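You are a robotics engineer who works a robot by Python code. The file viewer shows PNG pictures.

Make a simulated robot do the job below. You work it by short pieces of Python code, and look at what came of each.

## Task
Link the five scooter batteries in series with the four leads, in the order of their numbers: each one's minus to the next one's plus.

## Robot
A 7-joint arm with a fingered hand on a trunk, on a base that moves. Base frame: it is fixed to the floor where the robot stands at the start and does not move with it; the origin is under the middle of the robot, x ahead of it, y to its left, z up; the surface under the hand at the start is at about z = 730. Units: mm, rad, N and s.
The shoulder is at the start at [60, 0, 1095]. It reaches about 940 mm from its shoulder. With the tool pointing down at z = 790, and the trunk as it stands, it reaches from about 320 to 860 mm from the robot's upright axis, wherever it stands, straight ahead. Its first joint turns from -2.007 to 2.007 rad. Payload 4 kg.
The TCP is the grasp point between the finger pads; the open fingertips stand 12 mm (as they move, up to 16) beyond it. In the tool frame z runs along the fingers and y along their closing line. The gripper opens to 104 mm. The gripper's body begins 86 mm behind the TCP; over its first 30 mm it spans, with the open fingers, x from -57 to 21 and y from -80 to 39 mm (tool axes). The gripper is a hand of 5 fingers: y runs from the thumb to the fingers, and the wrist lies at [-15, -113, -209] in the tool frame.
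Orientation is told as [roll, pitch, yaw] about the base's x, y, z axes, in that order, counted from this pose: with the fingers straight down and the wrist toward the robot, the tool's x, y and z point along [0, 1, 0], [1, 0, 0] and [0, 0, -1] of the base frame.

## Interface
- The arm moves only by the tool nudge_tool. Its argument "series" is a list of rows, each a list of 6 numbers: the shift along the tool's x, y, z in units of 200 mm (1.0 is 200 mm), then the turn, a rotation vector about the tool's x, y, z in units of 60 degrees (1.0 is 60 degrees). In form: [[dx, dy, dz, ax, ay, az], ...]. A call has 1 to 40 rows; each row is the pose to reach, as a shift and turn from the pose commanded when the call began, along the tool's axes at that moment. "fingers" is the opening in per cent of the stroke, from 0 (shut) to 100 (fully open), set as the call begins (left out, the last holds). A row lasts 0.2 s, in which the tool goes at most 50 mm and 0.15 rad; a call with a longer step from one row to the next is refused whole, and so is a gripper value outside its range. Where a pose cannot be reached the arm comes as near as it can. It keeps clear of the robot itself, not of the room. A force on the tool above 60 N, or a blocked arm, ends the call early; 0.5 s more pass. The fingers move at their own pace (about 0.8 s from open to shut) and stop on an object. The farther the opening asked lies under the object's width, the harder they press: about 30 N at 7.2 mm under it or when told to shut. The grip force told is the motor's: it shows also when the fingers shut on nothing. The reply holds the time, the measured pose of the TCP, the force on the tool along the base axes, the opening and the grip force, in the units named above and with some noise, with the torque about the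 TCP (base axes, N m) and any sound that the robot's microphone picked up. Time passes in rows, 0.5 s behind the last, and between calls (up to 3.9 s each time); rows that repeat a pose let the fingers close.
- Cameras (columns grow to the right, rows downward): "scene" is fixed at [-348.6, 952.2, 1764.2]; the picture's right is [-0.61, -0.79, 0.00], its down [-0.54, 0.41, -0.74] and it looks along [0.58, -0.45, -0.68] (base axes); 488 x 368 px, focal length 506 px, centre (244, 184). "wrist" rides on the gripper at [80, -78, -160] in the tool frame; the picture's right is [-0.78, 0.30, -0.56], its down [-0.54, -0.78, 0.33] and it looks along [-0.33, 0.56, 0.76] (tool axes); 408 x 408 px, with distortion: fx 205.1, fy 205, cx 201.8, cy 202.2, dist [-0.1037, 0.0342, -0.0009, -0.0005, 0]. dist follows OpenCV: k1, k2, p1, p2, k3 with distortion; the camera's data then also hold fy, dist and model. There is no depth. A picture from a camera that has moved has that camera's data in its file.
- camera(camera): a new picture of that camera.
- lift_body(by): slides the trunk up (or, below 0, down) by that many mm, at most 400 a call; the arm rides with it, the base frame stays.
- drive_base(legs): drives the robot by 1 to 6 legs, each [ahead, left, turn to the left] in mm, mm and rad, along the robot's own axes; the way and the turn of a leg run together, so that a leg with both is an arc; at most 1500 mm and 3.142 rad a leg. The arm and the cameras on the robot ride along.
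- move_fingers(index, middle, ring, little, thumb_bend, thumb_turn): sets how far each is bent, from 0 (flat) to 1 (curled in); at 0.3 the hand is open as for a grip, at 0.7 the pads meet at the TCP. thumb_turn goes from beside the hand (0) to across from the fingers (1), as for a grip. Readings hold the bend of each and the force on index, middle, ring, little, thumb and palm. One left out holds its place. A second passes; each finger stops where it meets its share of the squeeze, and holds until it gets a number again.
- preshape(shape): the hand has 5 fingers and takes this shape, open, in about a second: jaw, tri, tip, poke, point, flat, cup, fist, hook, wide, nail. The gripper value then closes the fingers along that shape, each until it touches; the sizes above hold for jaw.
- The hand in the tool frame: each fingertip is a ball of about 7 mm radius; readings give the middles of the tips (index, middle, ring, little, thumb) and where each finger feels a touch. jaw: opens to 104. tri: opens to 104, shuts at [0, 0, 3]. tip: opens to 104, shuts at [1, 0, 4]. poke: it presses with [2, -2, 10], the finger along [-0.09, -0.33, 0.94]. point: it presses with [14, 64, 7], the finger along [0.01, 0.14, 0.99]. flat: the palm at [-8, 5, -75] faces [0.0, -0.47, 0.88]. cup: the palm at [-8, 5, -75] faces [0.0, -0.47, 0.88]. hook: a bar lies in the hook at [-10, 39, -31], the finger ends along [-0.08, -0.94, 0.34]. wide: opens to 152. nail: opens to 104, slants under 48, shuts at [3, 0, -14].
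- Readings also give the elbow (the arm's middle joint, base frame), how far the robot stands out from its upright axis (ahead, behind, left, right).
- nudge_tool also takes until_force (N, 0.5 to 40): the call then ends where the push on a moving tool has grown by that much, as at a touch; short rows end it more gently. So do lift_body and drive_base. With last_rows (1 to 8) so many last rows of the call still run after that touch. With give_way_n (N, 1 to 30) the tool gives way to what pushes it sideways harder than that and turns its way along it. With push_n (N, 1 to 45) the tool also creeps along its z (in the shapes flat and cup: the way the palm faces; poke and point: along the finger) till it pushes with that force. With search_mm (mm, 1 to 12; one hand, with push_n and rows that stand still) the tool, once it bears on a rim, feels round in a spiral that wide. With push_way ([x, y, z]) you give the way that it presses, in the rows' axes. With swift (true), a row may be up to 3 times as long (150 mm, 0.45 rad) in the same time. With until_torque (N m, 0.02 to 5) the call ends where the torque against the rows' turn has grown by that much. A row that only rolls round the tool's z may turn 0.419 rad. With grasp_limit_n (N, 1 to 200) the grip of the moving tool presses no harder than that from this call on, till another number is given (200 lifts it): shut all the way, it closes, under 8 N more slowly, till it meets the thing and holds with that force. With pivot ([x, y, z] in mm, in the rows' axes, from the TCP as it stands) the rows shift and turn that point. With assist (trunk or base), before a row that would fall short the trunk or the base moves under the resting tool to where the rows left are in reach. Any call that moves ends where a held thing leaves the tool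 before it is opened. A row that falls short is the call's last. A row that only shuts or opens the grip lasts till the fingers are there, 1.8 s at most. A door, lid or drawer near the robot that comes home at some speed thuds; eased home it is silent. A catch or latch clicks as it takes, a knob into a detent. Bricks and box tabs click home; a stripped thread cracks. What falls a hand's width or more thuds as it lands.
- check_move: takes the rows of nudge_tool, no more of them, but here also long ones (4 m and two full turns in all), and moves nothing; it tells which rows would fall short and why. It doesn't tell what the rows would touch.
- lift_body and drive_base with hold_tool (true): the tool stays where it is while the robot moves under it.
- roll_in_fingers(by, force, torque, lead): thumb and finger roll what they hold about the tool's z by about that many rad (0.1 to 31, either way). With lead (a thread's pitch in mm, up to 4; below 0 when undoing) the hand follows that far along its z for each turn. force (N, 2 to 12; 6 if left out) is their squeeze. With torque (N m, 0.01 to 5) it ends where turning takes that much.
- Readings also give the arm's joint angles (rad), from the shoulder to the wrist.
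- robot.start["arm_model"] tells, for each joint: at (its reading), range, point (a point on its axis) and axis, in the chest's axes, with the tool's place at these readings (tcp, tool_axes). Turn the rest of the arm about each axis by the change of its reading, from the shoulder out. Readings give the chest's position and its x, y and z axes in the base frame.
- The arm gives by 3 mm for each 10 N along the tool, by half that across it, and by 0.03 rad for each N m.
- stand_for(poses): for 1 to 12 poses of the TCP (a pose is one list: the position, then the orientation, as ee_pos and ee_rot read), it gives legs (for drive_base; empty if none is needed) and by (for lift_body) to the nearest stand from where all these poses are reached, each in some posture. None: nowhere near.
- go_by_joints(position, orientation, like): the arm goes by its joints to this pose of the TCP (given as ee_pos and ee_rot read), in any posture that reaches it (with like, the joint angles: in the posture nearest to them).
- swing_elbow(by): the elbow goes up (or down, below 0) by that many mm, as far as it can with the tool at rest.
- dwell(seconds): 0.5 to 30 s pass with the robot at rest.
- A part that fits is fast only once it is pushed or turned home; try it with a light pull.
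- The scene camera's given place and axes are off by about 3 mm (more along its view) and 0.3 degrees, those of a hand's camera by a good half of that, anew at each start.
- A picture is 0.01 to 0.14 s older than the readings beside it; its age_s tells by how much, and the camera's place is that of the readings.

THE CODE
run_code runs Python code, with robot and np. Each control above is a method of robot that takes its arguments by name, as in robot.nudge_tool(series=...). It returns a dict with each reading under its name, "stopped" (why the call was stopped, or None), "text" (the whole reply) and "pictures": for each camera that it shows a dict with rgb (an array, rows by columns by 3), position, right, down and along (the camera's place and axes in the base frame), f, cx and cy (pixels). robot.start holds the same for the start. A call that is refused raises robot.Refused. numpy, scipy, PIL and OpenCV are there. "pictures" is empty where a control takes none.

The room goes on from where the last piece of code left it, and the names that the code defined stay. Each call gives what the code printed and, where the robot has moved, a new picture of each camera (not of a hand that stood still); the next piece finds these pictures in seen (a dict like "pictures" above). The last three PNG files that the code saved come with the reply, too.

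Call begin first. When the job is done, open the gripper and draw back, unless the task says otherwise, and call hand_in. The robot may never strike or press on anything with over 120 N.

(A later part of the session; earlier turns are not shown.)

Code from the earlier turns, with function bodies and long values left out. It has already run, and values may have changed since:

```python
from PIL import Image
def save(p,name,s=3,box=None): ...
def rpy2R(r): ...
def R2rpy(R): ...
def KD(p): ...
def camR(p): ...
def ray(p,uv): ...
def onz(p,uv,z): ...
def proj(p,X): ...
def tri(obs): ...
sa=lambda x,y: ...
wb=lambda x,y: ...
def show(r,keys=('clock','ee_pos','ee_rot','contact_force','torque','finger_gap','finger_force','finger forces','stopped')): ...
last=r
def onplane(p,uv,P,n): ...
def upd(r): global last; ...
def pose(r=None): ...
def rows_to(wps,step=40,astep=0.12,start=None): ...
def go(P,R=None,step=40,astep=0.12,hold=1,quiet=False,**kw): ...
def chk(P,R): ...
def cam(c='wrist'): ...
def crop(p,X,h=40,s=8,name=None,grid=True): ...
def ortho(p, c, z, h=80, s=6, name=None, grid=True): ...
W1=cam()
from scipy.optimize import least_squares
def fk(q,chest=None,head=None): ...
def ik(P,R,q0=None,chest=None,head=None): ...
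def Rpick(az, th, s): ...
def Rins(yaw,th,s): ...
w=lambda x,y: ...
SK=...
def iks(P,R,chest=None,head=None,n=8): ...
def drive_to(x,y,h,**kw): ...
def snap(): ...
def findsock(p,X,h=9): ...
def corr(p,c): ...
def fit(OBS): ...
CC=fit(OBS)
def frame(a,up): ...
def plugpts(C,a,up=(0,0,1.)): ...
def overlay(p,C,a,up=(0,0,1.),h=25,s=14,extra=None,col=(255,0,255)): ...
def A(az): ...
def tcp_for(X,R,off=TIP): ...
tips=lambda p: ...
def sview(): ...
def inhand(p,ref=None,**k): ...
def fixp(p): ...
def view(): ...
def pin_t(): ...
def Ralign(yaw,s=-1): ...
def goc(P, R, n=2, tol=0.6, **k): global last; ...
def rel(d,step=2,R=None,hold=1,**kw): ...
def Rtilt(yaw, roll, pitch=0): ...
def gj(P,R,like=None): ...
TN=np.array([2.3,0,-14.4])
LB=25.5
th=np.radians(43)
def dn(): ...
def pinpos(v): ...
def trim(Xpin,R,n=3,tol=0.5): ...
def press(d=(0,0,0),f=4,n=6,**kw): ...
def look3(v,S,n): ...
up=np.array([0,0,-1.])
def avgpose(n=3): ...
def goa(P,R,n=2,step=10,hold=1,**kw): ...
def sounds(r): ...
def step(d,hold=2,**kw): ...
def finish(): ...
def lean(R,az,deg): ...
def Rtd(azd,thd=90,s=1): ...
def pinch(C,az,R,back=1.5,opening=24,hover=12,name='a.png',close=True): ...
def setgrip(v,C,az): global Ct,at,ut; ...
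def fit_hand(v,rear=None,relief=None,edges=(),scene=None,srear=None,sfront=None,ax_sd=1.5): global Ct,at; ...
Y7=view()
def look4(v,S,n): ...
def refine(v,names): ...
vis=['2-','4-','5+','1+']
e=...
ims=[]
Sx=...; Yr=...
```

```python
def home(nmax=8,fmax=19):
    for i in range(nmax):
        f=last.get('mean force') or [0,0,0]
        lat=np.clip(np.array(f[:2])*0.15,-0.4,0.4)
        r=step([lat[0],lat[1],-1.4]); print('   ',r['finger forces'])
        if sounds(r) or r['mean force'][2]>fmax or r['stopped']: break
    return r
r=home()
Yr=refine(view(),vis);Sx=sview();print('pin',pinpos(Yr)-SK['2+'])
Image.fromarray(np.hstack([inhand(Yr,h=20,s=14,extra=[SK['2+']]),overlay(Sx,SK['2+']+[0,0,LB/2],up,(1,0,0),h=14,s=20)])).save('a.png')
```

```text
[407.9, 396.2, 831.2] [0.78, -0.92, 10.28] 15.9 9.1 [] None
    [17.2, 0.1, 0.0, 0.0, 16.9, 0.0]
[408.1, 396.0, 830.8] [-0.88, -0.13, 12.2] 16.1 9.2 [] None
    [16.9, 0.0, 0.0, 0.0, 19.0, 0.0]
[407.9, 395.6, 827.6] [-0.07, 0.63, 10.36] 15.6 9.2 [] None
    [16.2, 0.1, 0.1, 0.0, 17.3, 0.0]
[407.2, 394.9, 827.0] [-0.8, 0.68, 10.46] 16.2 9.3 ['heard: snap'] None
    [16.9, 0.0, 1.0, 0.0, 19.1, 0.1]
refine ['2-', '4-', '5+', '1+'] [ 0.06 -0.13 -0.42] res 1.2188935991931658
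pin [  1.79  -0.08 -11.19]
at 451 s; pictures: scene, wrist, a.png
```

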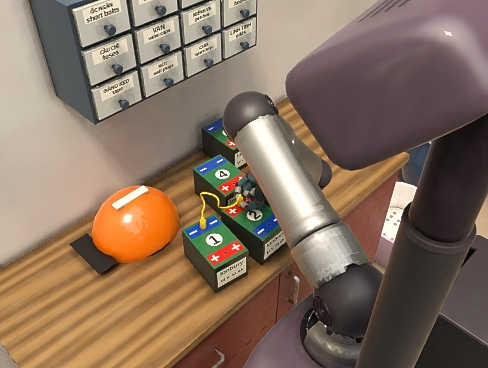

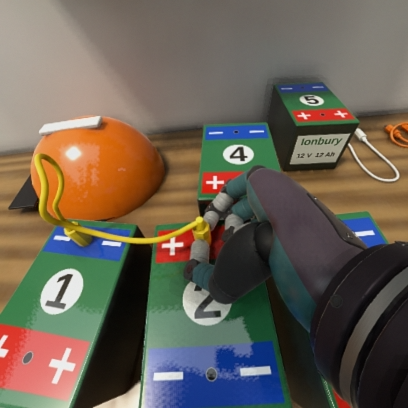

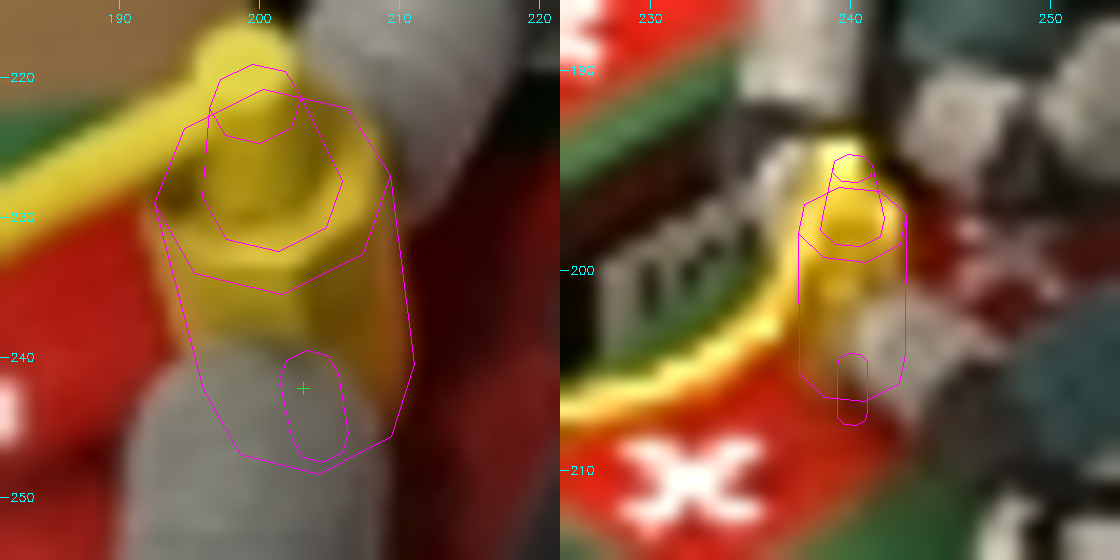

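```python
def finish(push=True):
    if push: r=step([0,0,-1.0])
    f=last['mean force'][2]
    r=step([0,0,f*0.33])
    z0=r['ee_pos'][2]
    for i in range(9):
        f=r['mean force'][2]
        if f<-2.0 or r['ee_pos'][2]-z0>4 or sounds(r): break
        r=step([0,0,min(1.2,max(0.6,(f+3)*0.25))])
    r=step([0,0,-1.5])
    r=upd(robot.nudge_tool(series=[[0]*6]*3,fingers=32));show(r);print(sounds(r))
finish()
R=pose()[1]
rel(R@np.array([0,0,-1.])*25+[0,0,12],8)
rel([0,-10,70],15)
Y1=view()
```

```text
[407.1, 394.9, 826.6] [-1.08, 0.75, 11.71] 16.5 9.3 [] None
[406.7, 396.3, 827.3] [1.68, 0.52, 5.56] 16.1 9.3 [] None
[405.9, 395.5, 829.1] [0.78, 0.69, 1.46] 6.6 9.3 [] None
[406.1, 396.0, 829.6] [0.44, -0.16, 0.71] 7.1 9.2 [] None
[407.0, 396.3, 829.6] [0.65, -0.95, -0.53] 7.1 9.3 [] None
[407.6, 395.9, 829.7] [0.44, -1.75, -3.08] 15.9 8.8 [] None
[407.7, 395.6, 829.3] [0.88, -0.24, 0.23] 7.8 8.9 [] None
clock:458.8 | ee_pos:[407.5, 396.0, 829.2] | ee_rot:[0.719, -0.011, -0.202] | contact_force:[0.0, 0.5, 2.8] | torque:[-0.05, 0.0, -0.05] | finger_gap:33.1 | finger_force:0.0 | finger forces:[0.1, 0.0, 1.7, 0.0, 0.0, 0.0] | stopped:None
[]
clock:460.4 | ee_pos:[404.1, 382.1, 860.0] | ee_rot:[0.721, -0.009, -0.202] | contact_force:[0.8, -0.6, -1.4] | torque:[-0.01, 0.01, 0.0] | finger_gap:33.1 | finger_force:0.0 | finger forces:[0.0, 0.0, 0.0, 0.1, 0.1, 0.1] | stopped:None
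clock:461.8 | ee_pos:[403.7, 370.5, 928.9] | ee_rot:[0.721, -0.009, -0.202] | contact_force:[0.2, 0.4, -0.5] | torque:[-0.02, -0.02, 0.01] | finger_gap:33.1 | finger_force:0.1 | finger forces:[0.1, 0.1, 0.0, 0.0, 0.0, 0.1] | stopped:None
at 462 s; pictures: scene, wrist
```

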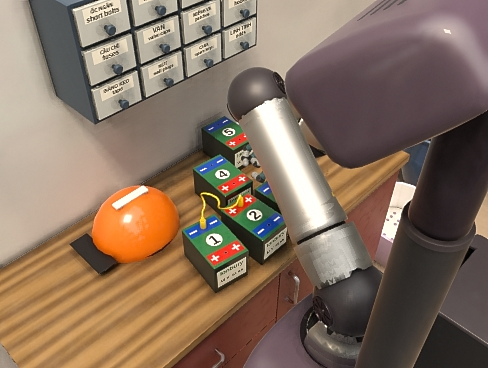

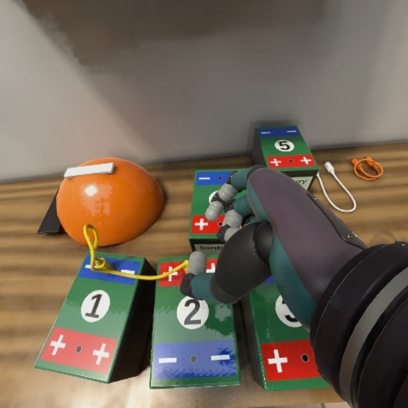

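```python
go([370,420,1010],rpy2R([0.3,0,0]),quiet=True)
gj([330,560,1020],rpy2R([0,0,0.147]),[0,0.5,0,2.1,0,0,0])
drive_to(-120,100,0.147)
go([450,-90,850],rpy2R([0,0,0.3]),hold=3);print(last['joint angles'],last['elbow'])
Y1=view();Sx=sview()
Image.fromarray(np.hstack([ortho(Y1,(430,-80),737,70,5),ortho(corr(W1,CC),(430,-80),737,70,5)])).save('a.png')
```

```text
ik [ 0.5   0.16  0.31  2.17  0.4   0.2  -0.59] 0.028900590953257428
clock:468.5 | ee_pos:[329.9, 559.6, 1019.3] | ee_rot:[0.0, 0.005, 0.15] | contact_force:[-0.5, -0.1, -0.3] | torque:[0.02, -0.02, -0.02] | finger_gap:32.9 | finger_force:0.1 | finger forces:[0.0, 0.1, 0.0, 0.1, 0.0, 0.1] | stopped:None
[0.524, 0.161, 0.328, 2.162, 0.382, 0.211, -0.565] [-38.2, 529.6, 1466.9]
[-122.9, 100.1, 0.151]
clock:471.4 | ee_pos:[356.2, 122.1, 1019.2] | ee_rot:[-0.001, 0.006, 0.154] | contact_force:[-0.3, 0.8, -1.1] | torque:[-0.04, -0.01, -0.01] | finger_gap:32.9 | finger_force:0.1 | finger forces:[0.1, 0.0, 0.1, 0.1, 0.0, 0.0] | stopped:None
clock:474.3 | ee_pos:[450.2, -90.1, 851.5] | ee_rot:[-0.001, 0.001, 0.298] | contact_force:[0.6, 0.0, 0.2] | torque:[0.01, 0.02, 0.01] | finger_gap:32.9 | finger_force:0.1 | finger forces:[0.1, 0.1, 0.1, 0.0, 0.0, 0.1] | stopped:None
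[1.101, 0.979, 0.571, 1.632, 0.279, 0.236, -1.255] [108.1, -127.2, 1317.4]
at 474 s; pictures: scene, wrist, a.png
```

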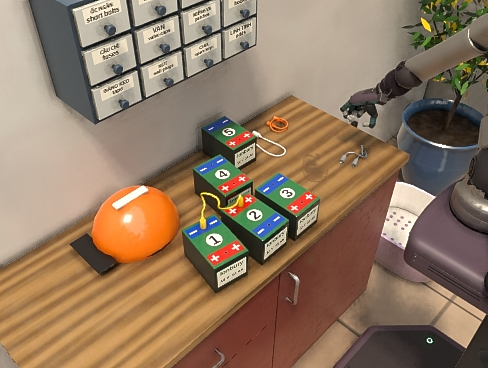

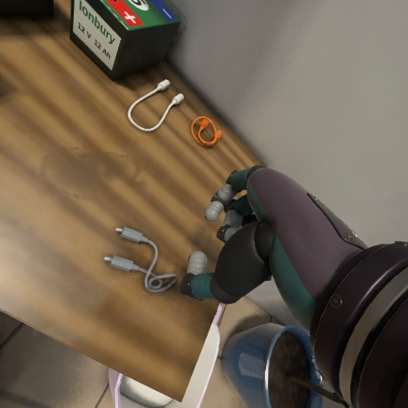

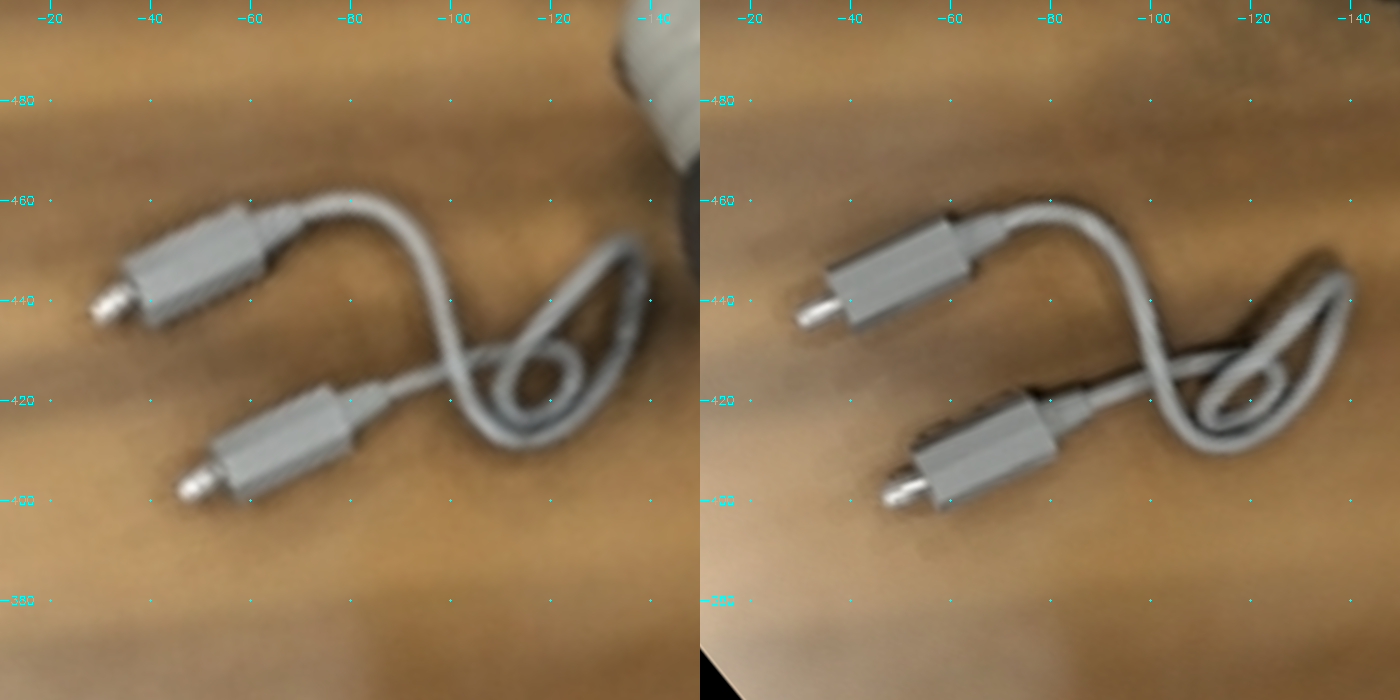

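```python
az=115;C=np.array([446.3,-49.3,737.]);Rp=Rtd(az,90,1)
go(tcp_for(C+[0,0,40],Rp,TN),Rp,step=15,quiet=True,fingers=24)
v=pinch(C,az,Rp,back=0)
R2=Rtd(-25,90,1)
q,e=ik(tcp_for([470,-60,740],R2,TN),R2,[0,1,0,1.5,0,0.8,2]);print(q,e,fk(q)[2][[3,5]])
R3=Rtd(-25,43,-1)
q,e=ik(tcp_for([470,-60,740],R3,TN),R3,[0.5,1,0,1.5,0,-0.8,-2]);print(q,e,fk(q)[2][[3,5]])
```

```text
clock:478.6 | ee_pos:[447.7, -51.2, 735.2] | ee_rot:[0.0, -0.001, 0.444] | contact_force:[-0.1, -0.2, -0.7] | torque:[0.0, 0.02, -0.01] | finger_gap:24.2 | finger_force:0.1 | finger forces:[0.0, 0.0, 0.0, 0.0, 0.1, 0.1] | stopped:None
clock:479.9 | ee_pos:[447.9, -50.2, 733.5] | ee_rot:[0.0, 0.001, 0.444] | contact_force:[0.3, -1.0, 0.8] | torque:[-0.01, 0.05, 0.02] | finger_gap:24.2 | finger_force:0.0 | finger forces:[0.1, 0.1, 0.0, 0.0, 0.3, 0.1] | stopped:stopped in row 4: the force on the tool changed by as much as was asked; the commanded pose now lies on the row's line, as far along as the tool got
tips [[463.95 -38.73 748.64]
 [428.82 -56.82 750.35]]
clock:482.8 | ee_pos:[447.8, -50.8, 735.4] | ee_rot:[0.0, -0.001, 0.444] | contact_force:[0.5, 0.4, 3.1] | torque:[0.04, -0.02, -0.01] | finger_gap:0.2 | finger_force:5.1 | finger forces:[5.2, 0.0, 0.1, 0.1, 0.0, 0.0] | stopped:None
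[[4.6, 2.7, -15.6], [-7.4, -2.5, -57.5], [-25.9, -5.2, -64.5], [-36.4, -6.0, -68.8], [1.8, -9.1, -17.3]]
tips [[448.99 -46.21 751.83]
 [439.52 -53.8  753.5 ]]
[ 0.05  1.39 -0.38  1.09 -0.25  0.98  2.15] 0.0049627202141565826 [[ 278.41  143.68 1186.96]
 [ 502.33   50.21  934.79]]
[ 0.7   1.28  0.02  1.6  -1.07 -0.83 -0.79] 0.016572053752764215 [[ 222.52  -65.88 1223.31]
 [ 303.54 -107.65  885.44]]
at 483 s; pictures: scene, wrist, a.png
```

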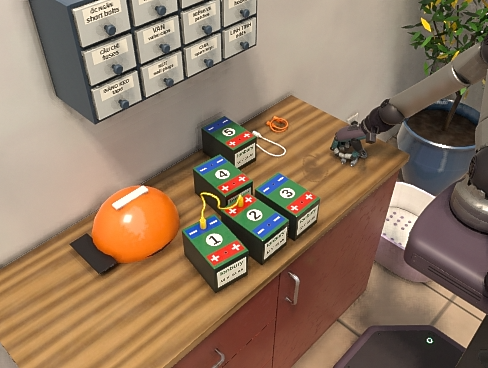

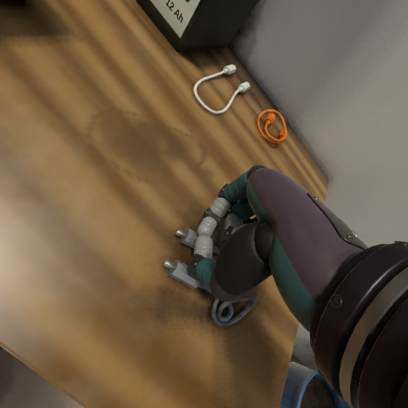

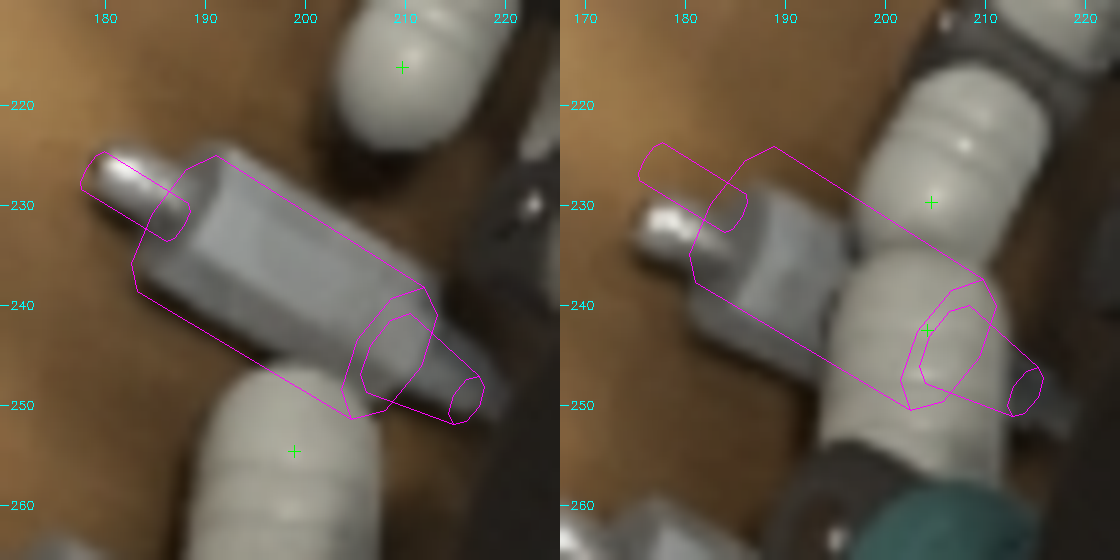

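```python
rel([0,0,30],8)
upd(robot.nudge_tool(series=[[0]*6]*2,fingers=24))
go([440,-100,810],Rp,hold=3)
Y1=view()
ortho(Y1,(430,-70),737,50,8,'a.png')
def pinch(C,az,R,back=1.5,opening=24,hover=12,name='a.png',close=True,zt=737):
    G=np.array(C)-A(az)*back
    goa(tcp_for(G+[0,0,hover],R,TN),R,step=8,fingers=opening)
    rel([0,0,-hover-5],1.5,until_force=2.5)
    v=view();print('tips',tips(v))
    im=[overlay(v,C,A(az),h=28,s=10,extra=tips(v))]
    if tips(v)[:,2].mean()>zt+3.2: print('TOO HIGH, not closing'); close=False
    if close:
        r=upd(robot.nudge_tool(series=[[0]*6]*8,fingers=0,grasp_limit_n=5,push_n=3,push_way=dn()));show(r);print(r['fingertips'])
        v=view();print('tips',tips(v)); im.append(overlay(v,C,A(az),h=28,s=10,extra=tips(v)))
    Image.fromarray(np.hstack(im)).save(name); return v
```

```text
clock:483.9 | ee_pos:[448.4, -49.3, 741.7] | ee_rot:[0.0, -0.001, 0.445] | contact_force:[-0.2, 0.1, 0.1] | torque:[0.0, 0.0, 0.04] | finger_gap:0.2 | finger_force:4.6 | finger forces:[0.0, 0.0, 0.1, 0.1, 0.0, 0.0] | stopped:stopped in row 3: the held thing left the tool; the commanded pose is now the measured one
clock:486.4 | ee_pos:[437.8, -100.0, 809.5] | ee_rot:[0.001, -0.003, 0.434] | contact_force:[-0.3, -0.4, 0.4] | torque:[-0.03, 0.01, 0.01] | finger_gap:25.9 | finger_force:0.1 | finger forces:[0.0, 0.0, 0.0, 0.0, 0.0, 0.0] | stopped:None
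at 486 s; pictures: scene, wrist, a.png
```

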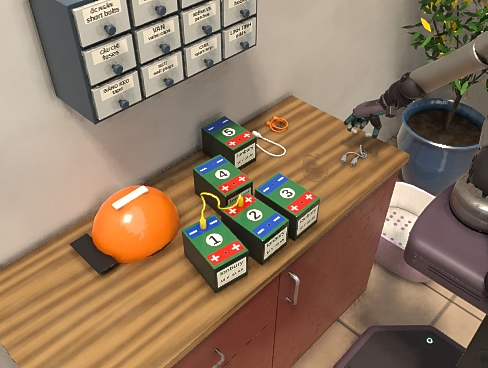

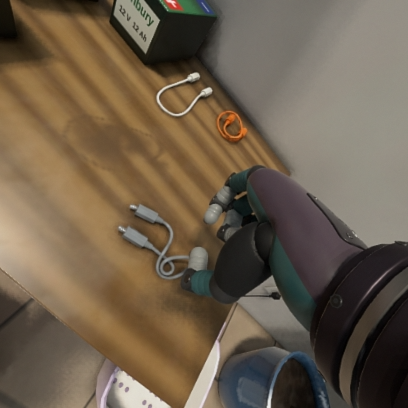

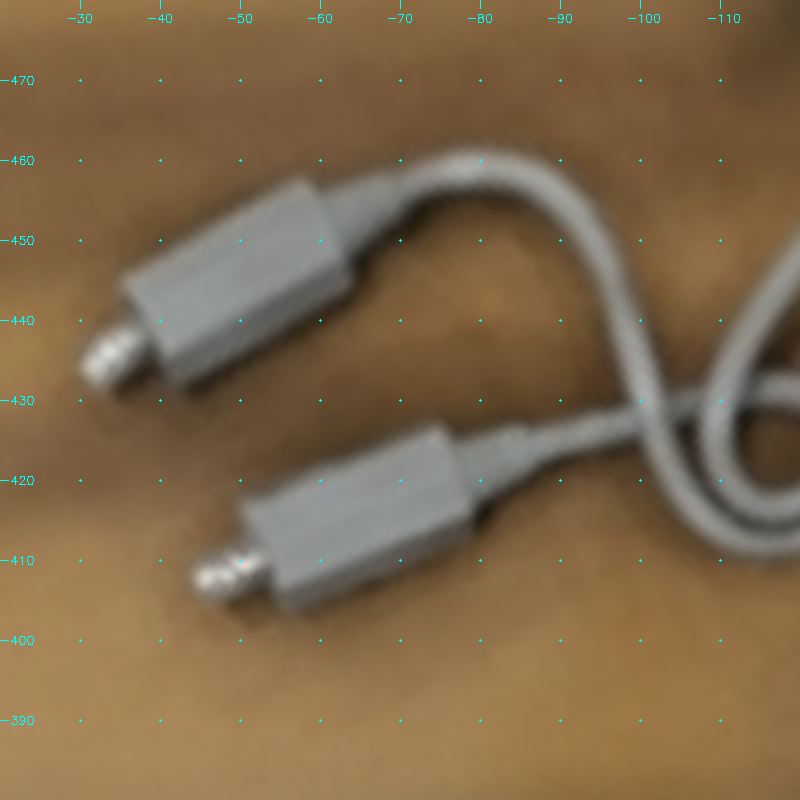

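```python
az=113;C=np.array([415.3,-64.7,737.]);Rp=Rtd(az,90,1)
go(tcp_for(C+[0,0,35],Rp,TN),Rp,step=15,quiet=True,fingers=20)
v=pinch(C+[-1.2,-0.5,0],az,Rp,back=0,opening=20,hover=16)
```

```text
clock:490.7 | ee_pos:[414.7, -66.7, 740.6] | ee_rot:[-0.002, -0.003, 0.398] | contact_force:[-0.5, -0.3, -0.1] | torque:[-0.02, 0.04, 0.01] | finger_gap:20.3 | finger_force:0.1 | finger forces:[0.1, 0.1, 0.1, 0.0, 0.1, 0.0] | stopped:None
clock:492.3 | ee_pos:[414.0, -67.5, 734.7] | ee_rot:[0.0, -0.003, 0.398] | contact_force:[0.5, 0.1, 0.3] | torque:[0.0, -0.02, 0.01] | finger_gap:20.6 | finger_force:0.0 | finger forces:[0.9, 0.1, 0.1, 0.0, 0.0, 0.0] | stopped:stopped in row 6: the force on the tool changed by as much as was asked; the commanded pose now lies on the row's line, as far along as the tool got
tips [[428.7  -57.21 747.86]
 [396.38 -72.98 748.61]]
TOO HIGH, not closing
at 492 s; pictures: scene, wrist, a.png
```

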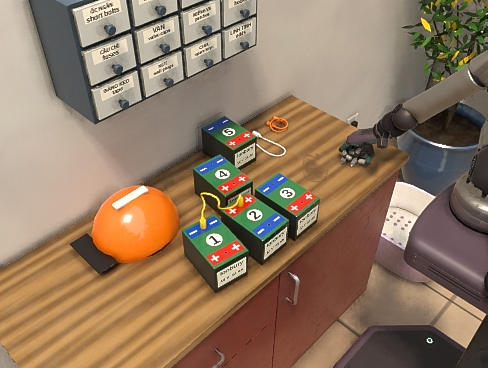

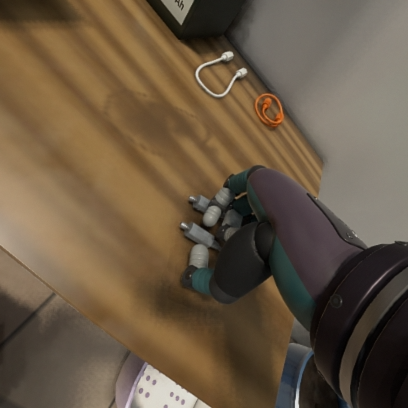

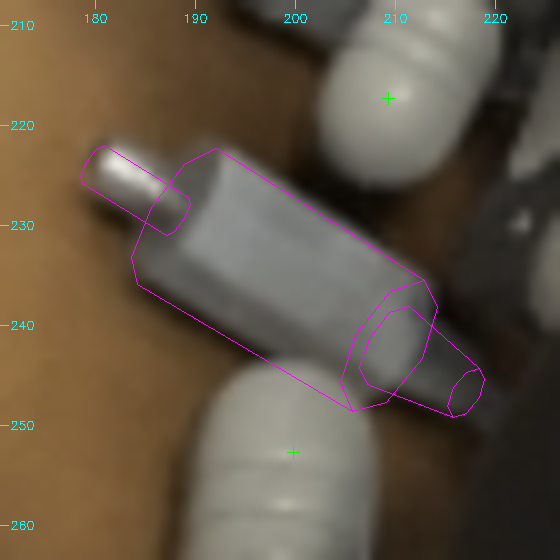

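```python
rel([0,0,45],10)
upd(robot.preshape(shape='tip'));upd(robot.nudge_tool(series=[[0]*6]*3,fingers=20))
TNAIL=TN.copy();TN=np.array([0,0,3.3])
Y1=view();ortho(Y1,(430,-70),737,50,6,'b.png')
go(tcp_for(C+[0,0,30],Rp,TN),Rp,step=15,quiet=True)
v=pinch(C+[-0.5,0,0],az,Rp,back=0,opening=20,hover=16)
```

```text
clock:493.8 | ee_pos:[414.8, -66.6, 777.9] | ee_rot:[-0.002, -0.003, 0.398] | contact_force:[0.3, -0.8, 0.4] | torque:[-0.02, 0.0, -0.01] | finger_gap:20.7 | finger_force:0.1 | finger forces:[0.0, 0.0, 0.0, 0.0, 0.0, 0.0] | stopped:None
clock:499.9 | ee_pos:[415.4, -64.7, 756.8] | ee_rot:[0.001, -0.002, 0.398] | contact_force:[0.4, -0.1, 0.0] | torque:[0.01, 0.01, 0.01] | finger_gap:18.5 | finger_force:0.1 | finger forces:[0.0, 0.0, 0.0, 0.0, 0.1, 0.0] | stopped:None
clock:502.9 | ee_pos:[415.5, -67.3, 742.0] | ee_rot:[0.001, -0.002, 0.399] | contact_force:[-0.3, -0.4, 0.7] | torque:[-0.02, -0.01, 0.0] | finger_gap:18.5 | finger_force:0.1 | finger forces:[0.2, 0.1, 0.0, 0.1, 0.0, 0.0] | stopped:stopped in row 13: the force on the tool changed by as much as was asked; the commanded pose now lies on the row's line, as far along as the tool got
tips [[429.9  -60.8  739.73]
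 [397.38 -74.28 739.97]]
clock:505.6 | ee_pos:[416.2, -66.8, 743.1] | ee_rot:[0.001, -0.002, 0.399] | contact_force:[-0.6, -0.3, 1.8] | torque:[-0.02, 0.0, 0.02] | finger_gap:7.3 | finger_force:5.0 | finger forces:[6.5, 0.0, 0.1, 0.0, 6.3, 0.0] | stopped:None
[[0.3, 12.6, 3.5], [-9.5, -2.1, -57.8], [-25.3, -6.2, -64.2], [-36.7, -6.2, -68.5], [0.0, -13.4, 2.9]]
tips [[425.67 -61.18 739.44]
 [401.84 -71.58 740.04]]
at 506 s; pictures: scene, wrist, b.png, a.png
```

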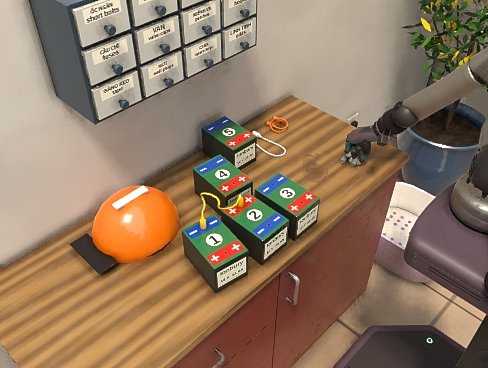

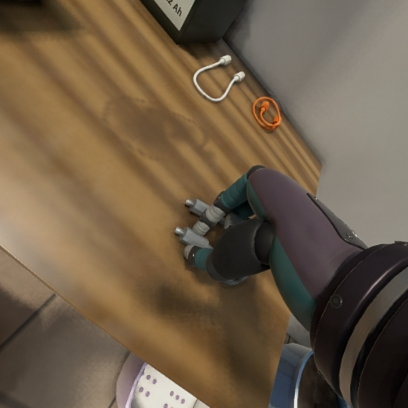

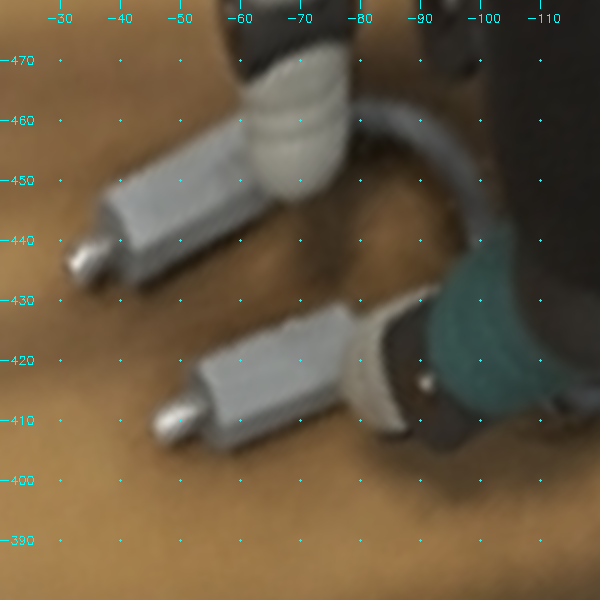

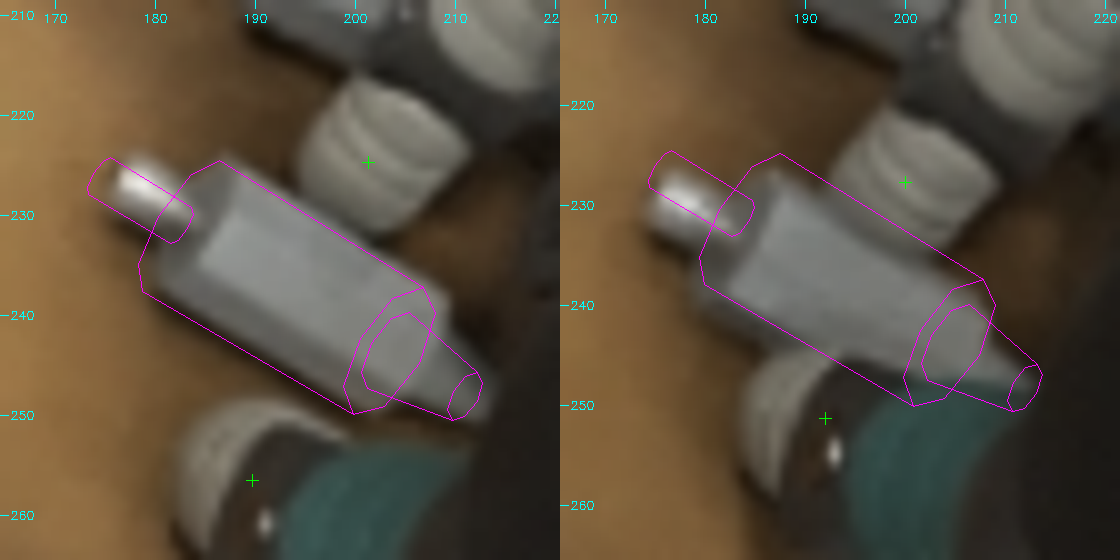

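```python
rel([0,0,25],8)
go(tcp_for([410,0,790],Rtd(150),TN),Rtd(150),step=12,quiet=True,hold=0)
R2=Rtd(205)
go(tcp_for([400,50,785],R2,TN),R2,step=12,quiet=True,hold=1)
go(tcp_for([392,15,755],R2,TN),R2,step=10,hold=2);print(last['joint angles'],last['elbow'])
Sx=sview();Y1=view()
Image.fromarray(np.hstack([crop(Sx,(420,-40,760),45,6),crop(Y1,(205,235),27,10)])).save('a.png')
```

```text
clock:506.8 | ee_pos:[414.4, -66.3, 765.5] | ee_rot:[0.001, -0.002, 0.399] | contact_force:[0.6, -0.7, 0.0] | torque:[0.01, 0.0, -0.01] | finger_gap:7.2 | finger_force:5.1 | finger forces:[5.3, 0.1, 0.0, 0.0, 5.2, 0.0] | stopped:None
clock:512.8 | ee_pos:[390.8, 16.3, 759.7] | ee_rot:[-0.003, 0.003, 2.006] | contact_force:[0.7, 0.1, -0.6] | torque:[-0.01, -0.01, 0.01] | finger_gap:7.9 | finger_force:4.6 | finger forces:[5.6, 0.1, 0.0, 0.0, 5.3, 0.0] | stopped:None
[0.942, 1.391, 0.773, 1.248, -0.367, 1.18, -2.164] [181.1, -136.0, 1184.3]
at 513 s; pictures: scene, wrist, a.png
```

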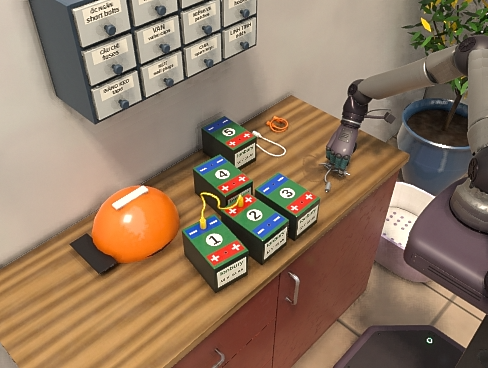

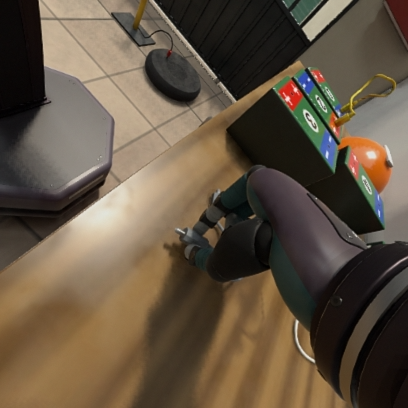

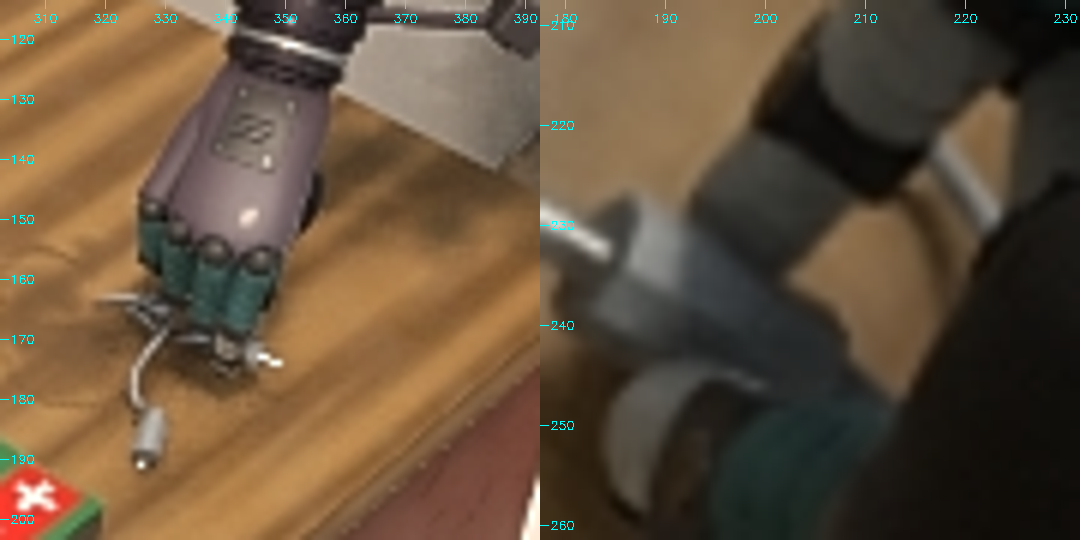

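```python
rel([0,0,-22],1.5,until_force=2)
r=upd(robot.nudge_tool(series=[[0]*6]*3,fingers=30));show(r)
rel([0,0,90],12)
go([430,0,880],rpy2R([0,0,1.0]),quiet=True)
go([450,-20,860],rpy2R([0,0,0.1]),hold=3)
Y1=view();Sx=sview()
Image.fromarray(np.hstack([ortho(Y1,(420,50),737,80,4),ortho(Sx,(420,50),737,80,4)])).save('a.png')
```

```text
clock:516.1 | ee_pos:[391.4, 16.6, 742.7] | ee_rot:[-0.003, 0.003, 2.006] | contact_force:[0.3, 0.0, -0.2] | torque:[-0.04, 0.02, 0.0] | finger_gap:7.8 | finger_force:5.0 | finger forces:[5.2, 0.0, 0.0, 0.1, 5.2, 0.0] | stopped:stopped in row 14: the force on the tool changed by as much as was asked; the commanded pose now lies on the row's line, as far along as the tool got
clock:517.9 | ee_pos:[392.2, 14.3, 743.6] | ee_rot:[-0.003, 0.003, 2.006] | contact_force:[0.2, -0.4, -0.2] | torque:[-0.02, 0.03, 0.02] | finger_gap:29.0 | finger_force:0.0 | finger forces:[0.0, 0.1, 0.1, 0.0, 0.0, 0.0] | stopped:None
clock:520.0 | ee_pos:[390.3, 15.5, 831.9] | ee_rot:[-0.005, 0.004, 2.006] | contact_force:[-0.4, 0.1, 0.9] | torque:[0.0, -0.01, -0.02] | finger_gap:29.2 | finger_force:0.0 | finger forces:[0.0, 0.0, 0.0, 0.1, 0.0, 0.0] | stopped:None
clock:524.7 | ee_pos:[450.4, -18.8, 859.2] | ee_rot:[0.002, -0.006, 0.096] | contact_force:[-1.5, -0.8, 0.2] | torque:[0.01, 0.02, 0.01] | finger_gap:29.2 | finger_force:0.0 | finger forces:[0.0, 0.1, 0.1, 0.0, 0.1, 0.0] | stopped:None
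at 525 s; pictures: scene, wrist, a.png
```

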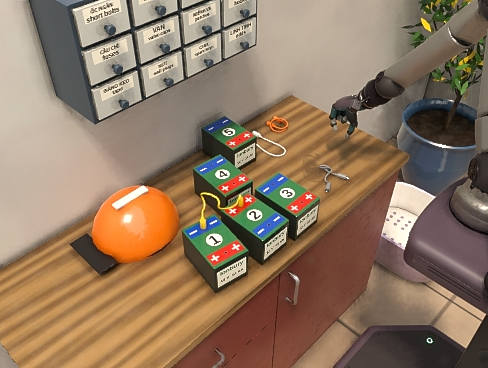

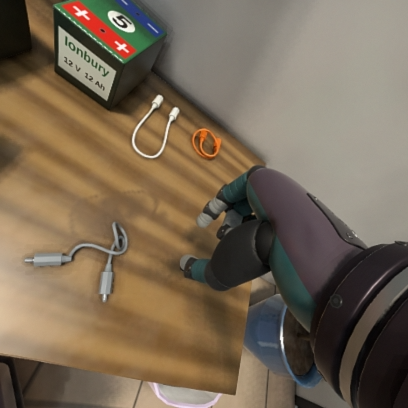

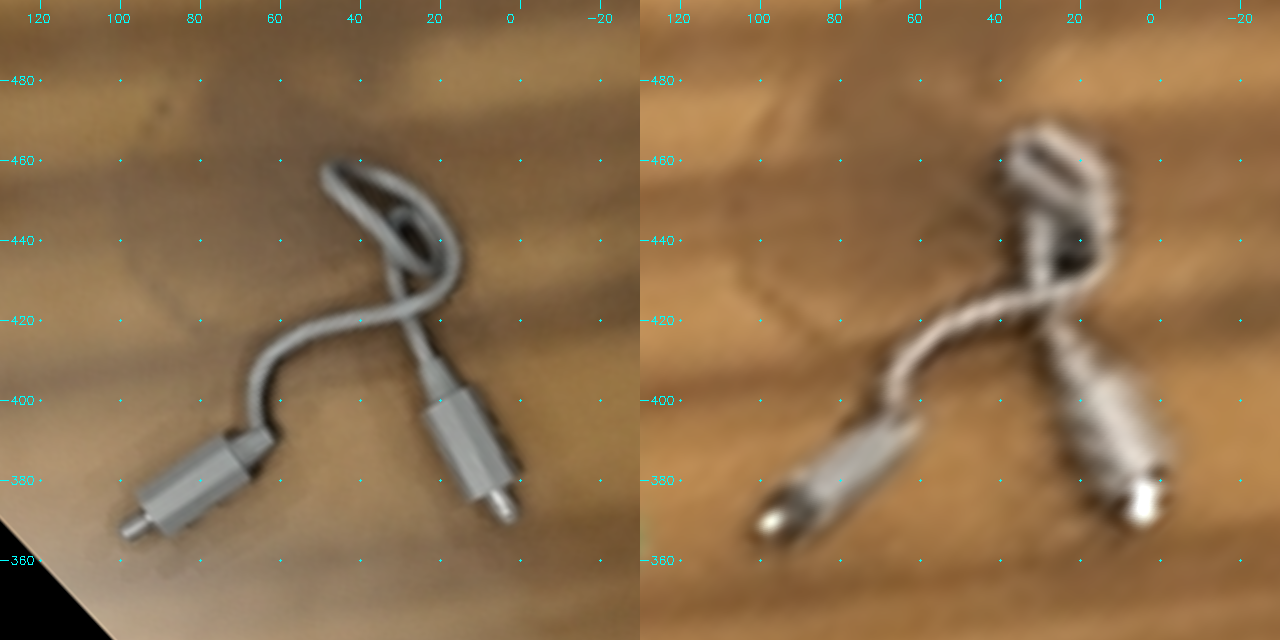

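```python
upd(robot.preshape(shape='nail'));upd(robot.nudge_tool(series=[[0]*6]*2,fingers=24));TN=TNAIL.copy()
az=-152;C=np.array([388.7,12.3,737.]);Rp=Rtd(az,44,-1)
gj(tcp_for(C+[0,0,150],Rp,TN),Rp,[-0.3,1.1,-0.3,1.4,-0.4,1.2,1.5])
go(tcp_for(C+[0,0,50],Rp,TN),Rp,step=12,hold=2,until_force=4);print(last['joint angles'],last['elbow'],fk(last['joint angles'])[2][5])
Y2=view();Sx=sview()
Image.fromarray(np.hstack([overlay(Y1,C,A(az),h=20,s=14),overlay(Y2,C,A(az),h=28,s=10),overlay(Sx,C,A(az),h=14,s=20)])).save('a.png')
```

```text
ik [-0.24  1.06 -0.4   1.45 -0.59  1.18  1.28] 0.0010022612647336148
clock:531.3 | ee_pos:[377.9, 6.7, 878.7] | ee_rot:[-0.805, 0.001, -1.082] | contact_force:[0.4, 0.0, 0.7] | torque:[-0.01, -0.02, 0.0] | finger_gap:25.0 | finger_force:0.0 | finger forces:[0.1, 0.0, 0.1, 0.0, 0.0, 0.0] | stopped:None
[-0.248, 1.056, -0.415, 1.459, -0.578, 1.173, 1.274] [217.3, 226.2, 1294.4]
clock:535.9 | ee_pos:[378.5, 7.6, 779.1] | ee_rot:[-0.805, 0.002, -1.082] | contact_force:[0.1, -0.7, -0.1] | torque:[0.02, -0.01, -0.01] | finger_gap:25.0 | finger_force:0.1 | finger forces:[0.0, 0.0, 0.0, 0.0, 0.0, 0.0] | stopped:None
[-0.218, 1.292, -0.38, 1.346, -0.557, 1.096, 1.374] [251.1, 231.1, 1217.6] [448.38 171.22 934.72]
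at 536 s; pictures: scene, wrist, a.png
```

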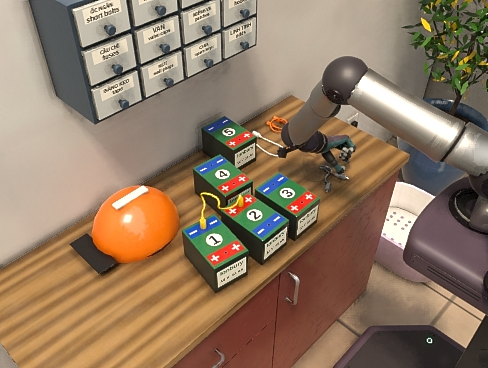

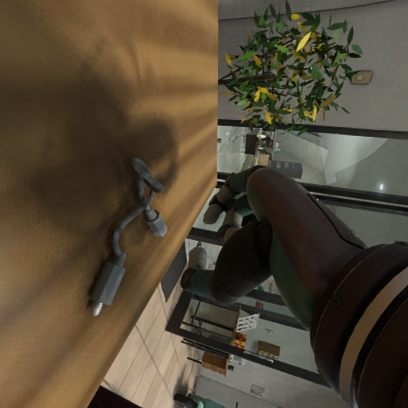

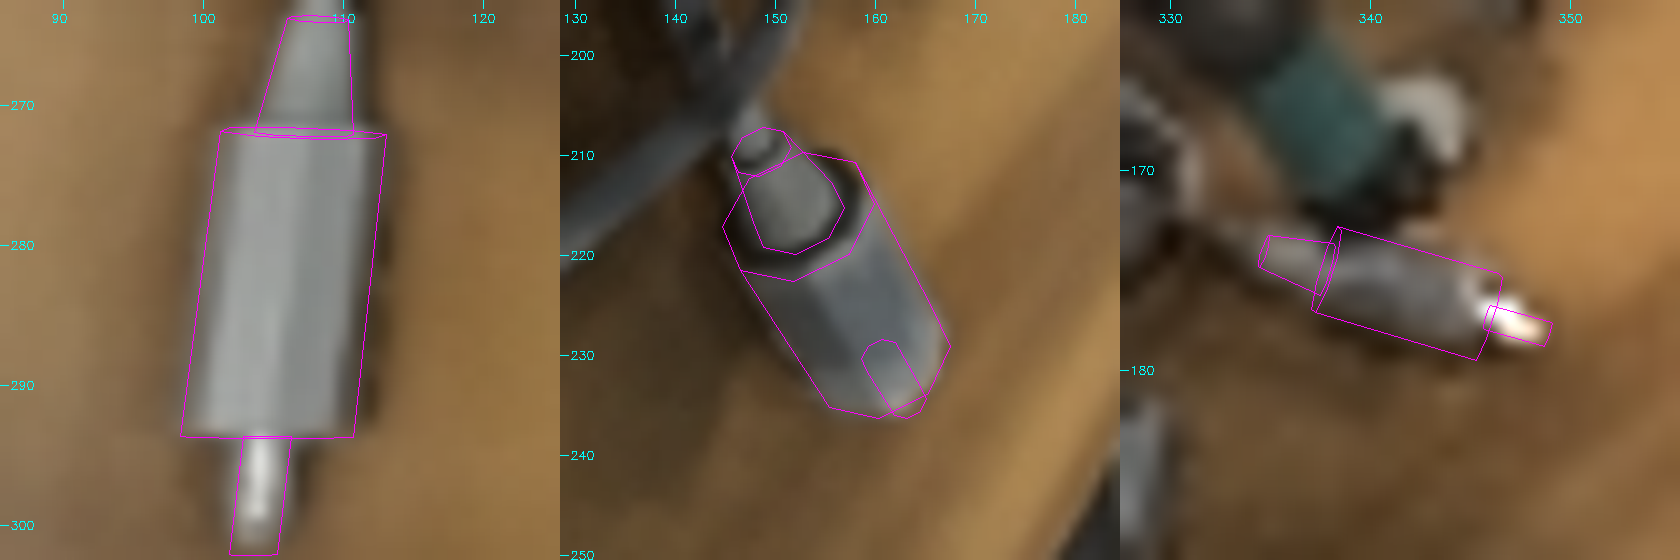

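```python
go(tcp_for(C+[0,0,22],Rp,TN),Rp,step=6,hold=1,until_force=3,quiet=True)
v=pinch(C,az,Rp,back=2.5,hover=10,close=False)
```

```text
clock:539.8 | ee_pos:[380.8, 8.0, 737.5] | ee_rot:[-0.8, -0.004, -1.085] | contact_force:[0.1, 0.3, -0.1] | torque:[0.0, -0.01, 0.04] | finger_gap:25.0 | finger_force:0.2 | finger forces:[0.0, 0.1, 0.0, 0.1, 0.1, 0.0] | stopped:None
clock:541.8 | ee_pos:[381.9, 8.4, 729.9] | ee_rot:[-0.8, -0.003, -1.085] | contact_force:[-1.5, 0.2, 1.1] | torque:[0.0, -0.01, 0.01] | finger_gap:25.0 | finger_force:0.1 | finger forces:[0.0, 0.0, 0.1, 0.0, 0.3, 0.0] | stopped:stopped in row 7: the force on the tool changed by as much as was asked; the commanded pose now lies on the row's line, as far along as the tool got
tips [[400.13  -3.54 738.09]
 [380.27  31.99 739.56]]
at 542 s; pictures: scene, wrist, a.png
```

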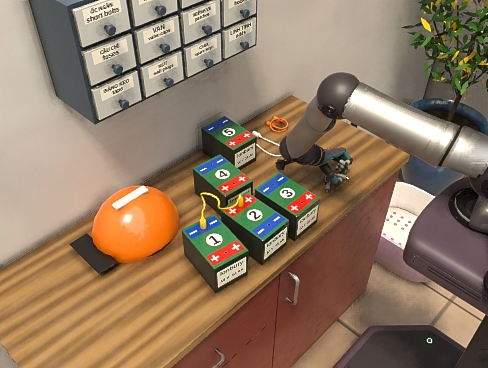

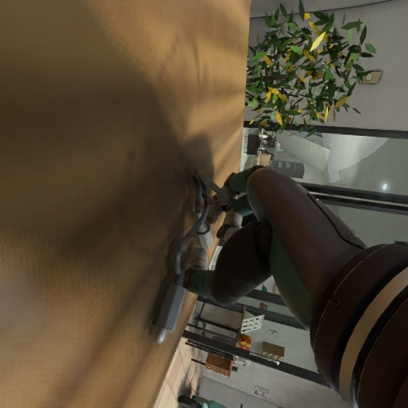

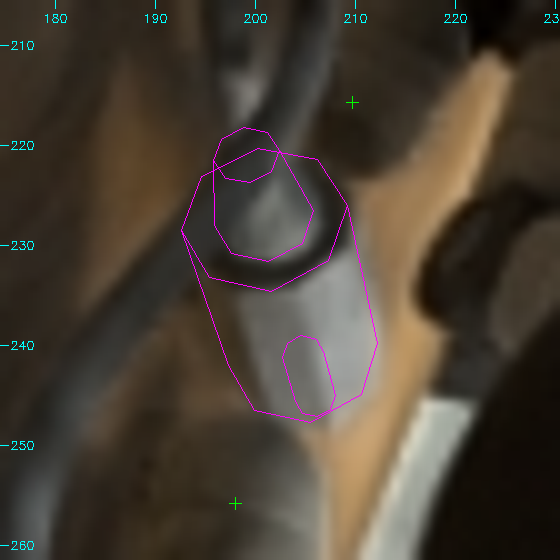

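```python
r=upd(robot.nudge_tool(series=[[0]*6]*8,fingers=0,grasp_limit_n=5,push_n=3,push_way=dn()));show(r);print(r['fingertips'])
v=view();print(tips(v));setgrip(v,C,az)
upd(robot.nudge_tool(series=[[0]*6]*2,fingers=0,grasp_limit_n=12))
rel([0,0,40],8,hold=1)
Y6=view()
go([390,10,860],rpy2R([-0.7,0,-1.1]),step=15,astep=0.08,quiet=True,hold=0)
go([390,30,950],rpy2R([-0.1,0,-1.2]),step=15,astep=0.08,quiet=True,hold=0)
Ri=Rins(-1.3,th,-1)
go([380,80,1000],Ri,step=15,astep=0.08,hold=5);print(last['joint angles'],last['elbow'],last['fingertips'])
Y7=view();Sx=sview()
Image.fromarray(np.hstack([inhand(Y6,h=20,s=14,extra=tips(Y6)),inhand(Y7,h=20,s=14,extra=tips(Y7)),crop(Sx,(380,80,900),70,4)])).save('b.png')
```

```text
clock:544.3 | ee_pos:[381.6, 8.3, 730.0] | ee_rot:[-0.8, -0.004, -1.085] | contact_force:[-0.5, 0.3, 3.1] | torque:[0.0, 0.01, -0.01] | finger_gap:10.4 | finger_force:4.9 | finger forces:[6.5, 0.0, 0.0, 0.0, 6.9, 0.1] | stopped:None
[[2.9, 12.2, -12.9], [-8.6, -3.0, -57.1], [-24.5, -5.8, -62.5], [-36.8, -5.9, -68.4], [2.3, -13.8, -15.2]]
[[395.56   2.42 737.93]
 [384.46  25.96 739.93]]
[  2.56  -1.1  -11.24] [-0.7   0.    0.72]
clock:546.6 | ee_pos:[380.9, 8.1, 770.9] | ee_rot:[-0.799, -0.001, -1.082] | contact_force:[-0.2, 0.8, 0.0] | torque:[-0.02, 0.01, 0.0] | finger_gap:9.2 | finger_force:4.9 | finger forces:[7.0, 0.1, 0.0, 0.0, 7.1, 0.0] | stopped:None
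clock:554.0 | ee_pos:[380.6, 79.2, 1000.2] | ee_rot:[0.754, -0.004, -1.299] | contact_force:[0.4, -0.1, 0.4] | torque:[0.0, 0.02, 0.0] | finger_gap:9.0 | finger_force:4.8 | finger forces:[5.7, 0.0, 0.1, 0.0, 5.7, 0.1] | stopped:None
[-1.114, 0.908, -1.342, 2.36, -0.555, -0.278, 2.552] [18.4, 373.3, 1336.1] [[2.6, 10.8, -13.2], [-8.3, -1.7, -58.1], [-25.1, -3.7, -65.9], [-36.9, -6.0, -70.2], [3.3, -14.4, -15.4]]
at 555 s; pictures: scene, wrist, b.png
```

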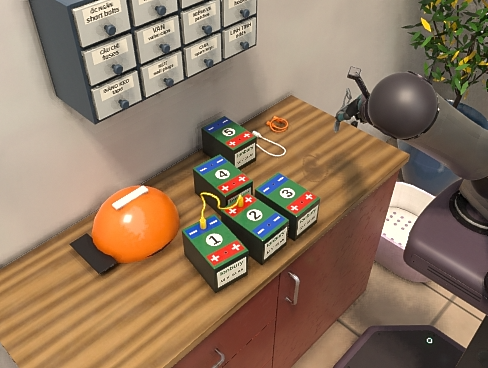

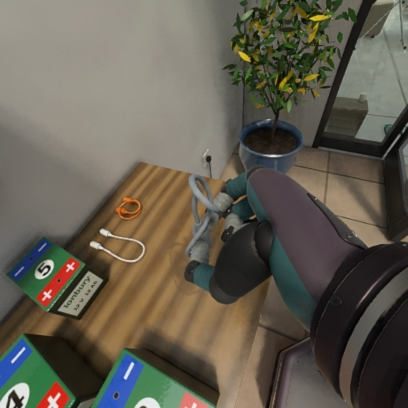

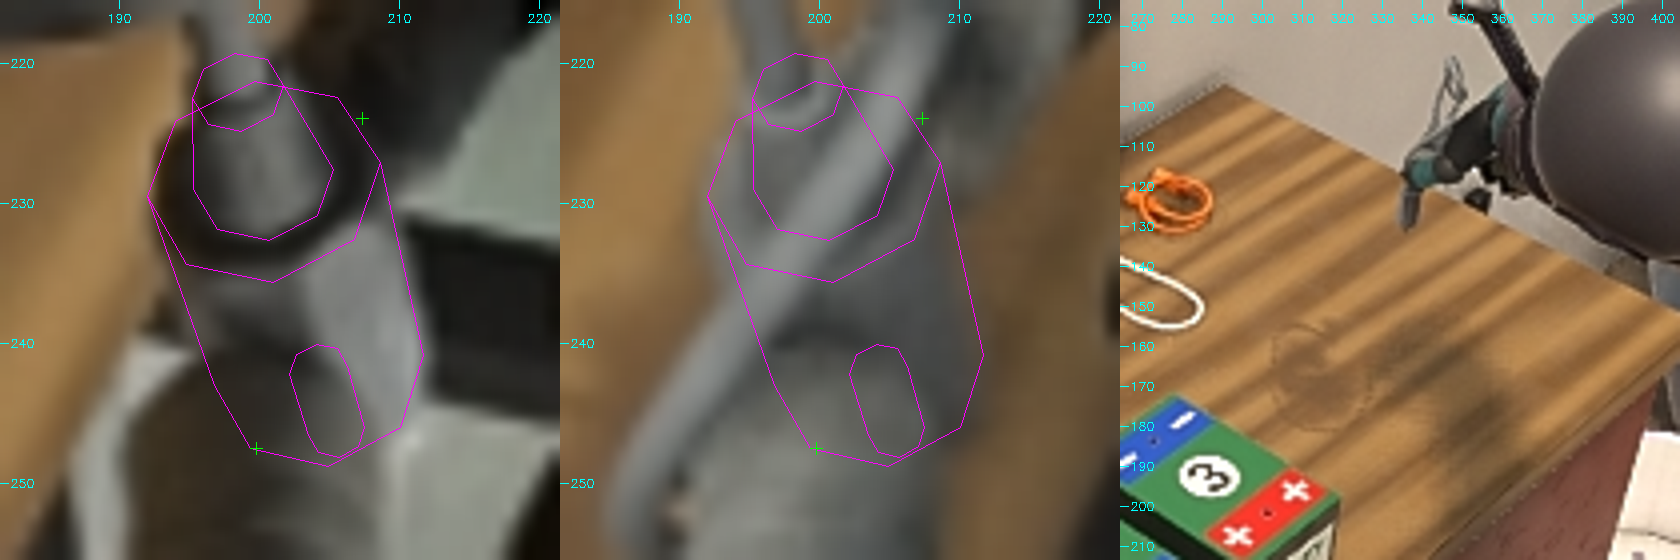

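```python
a=crop(Y7,(205,225),55,5)
Ri=Rins(-0.2,th,-1)
go([400,120,1000],Ri,step=15,astep=0.08,hold=5);print(last['joint angles'],last['elbow'],last['fingertips'])
Y7=view();Sx=sview()
Image.fromarray(np.hstack([a,crop(Y7,(205,225),55,5),crop(Sx,Y7['P']+[0,0,15],25,11)])).save('b.png')
```

```text
clock:559.7 | ee_pos:[398.1, 118.9, 998.2] | ee_rot:[0.749, 0.002, -0.198] | contact_force:[-1.1, -1.1, -0.4] | torque:[-0.04, 0.0, 0.02] | finger_gap:9.3 | finger_force:5.4 | finger forces:[5.5, 0.0, 0.1, 0.1, 5.6, 0.0] | stopped:None
[-0.459, 0.927, -1.227, 2.121, -1.098, -1.405, 1.977] [165.0, 270.3, 1332.9] [[2.6, 10.8, -13.2], [-8.3, -1.7, -58.1], [-25.1, -3.7, -65.9], [-36.9, -6.0, -70.2], [3.3, -14.4, -15.4]]
at 560 s; pictures: scene, wrist, b.png
```

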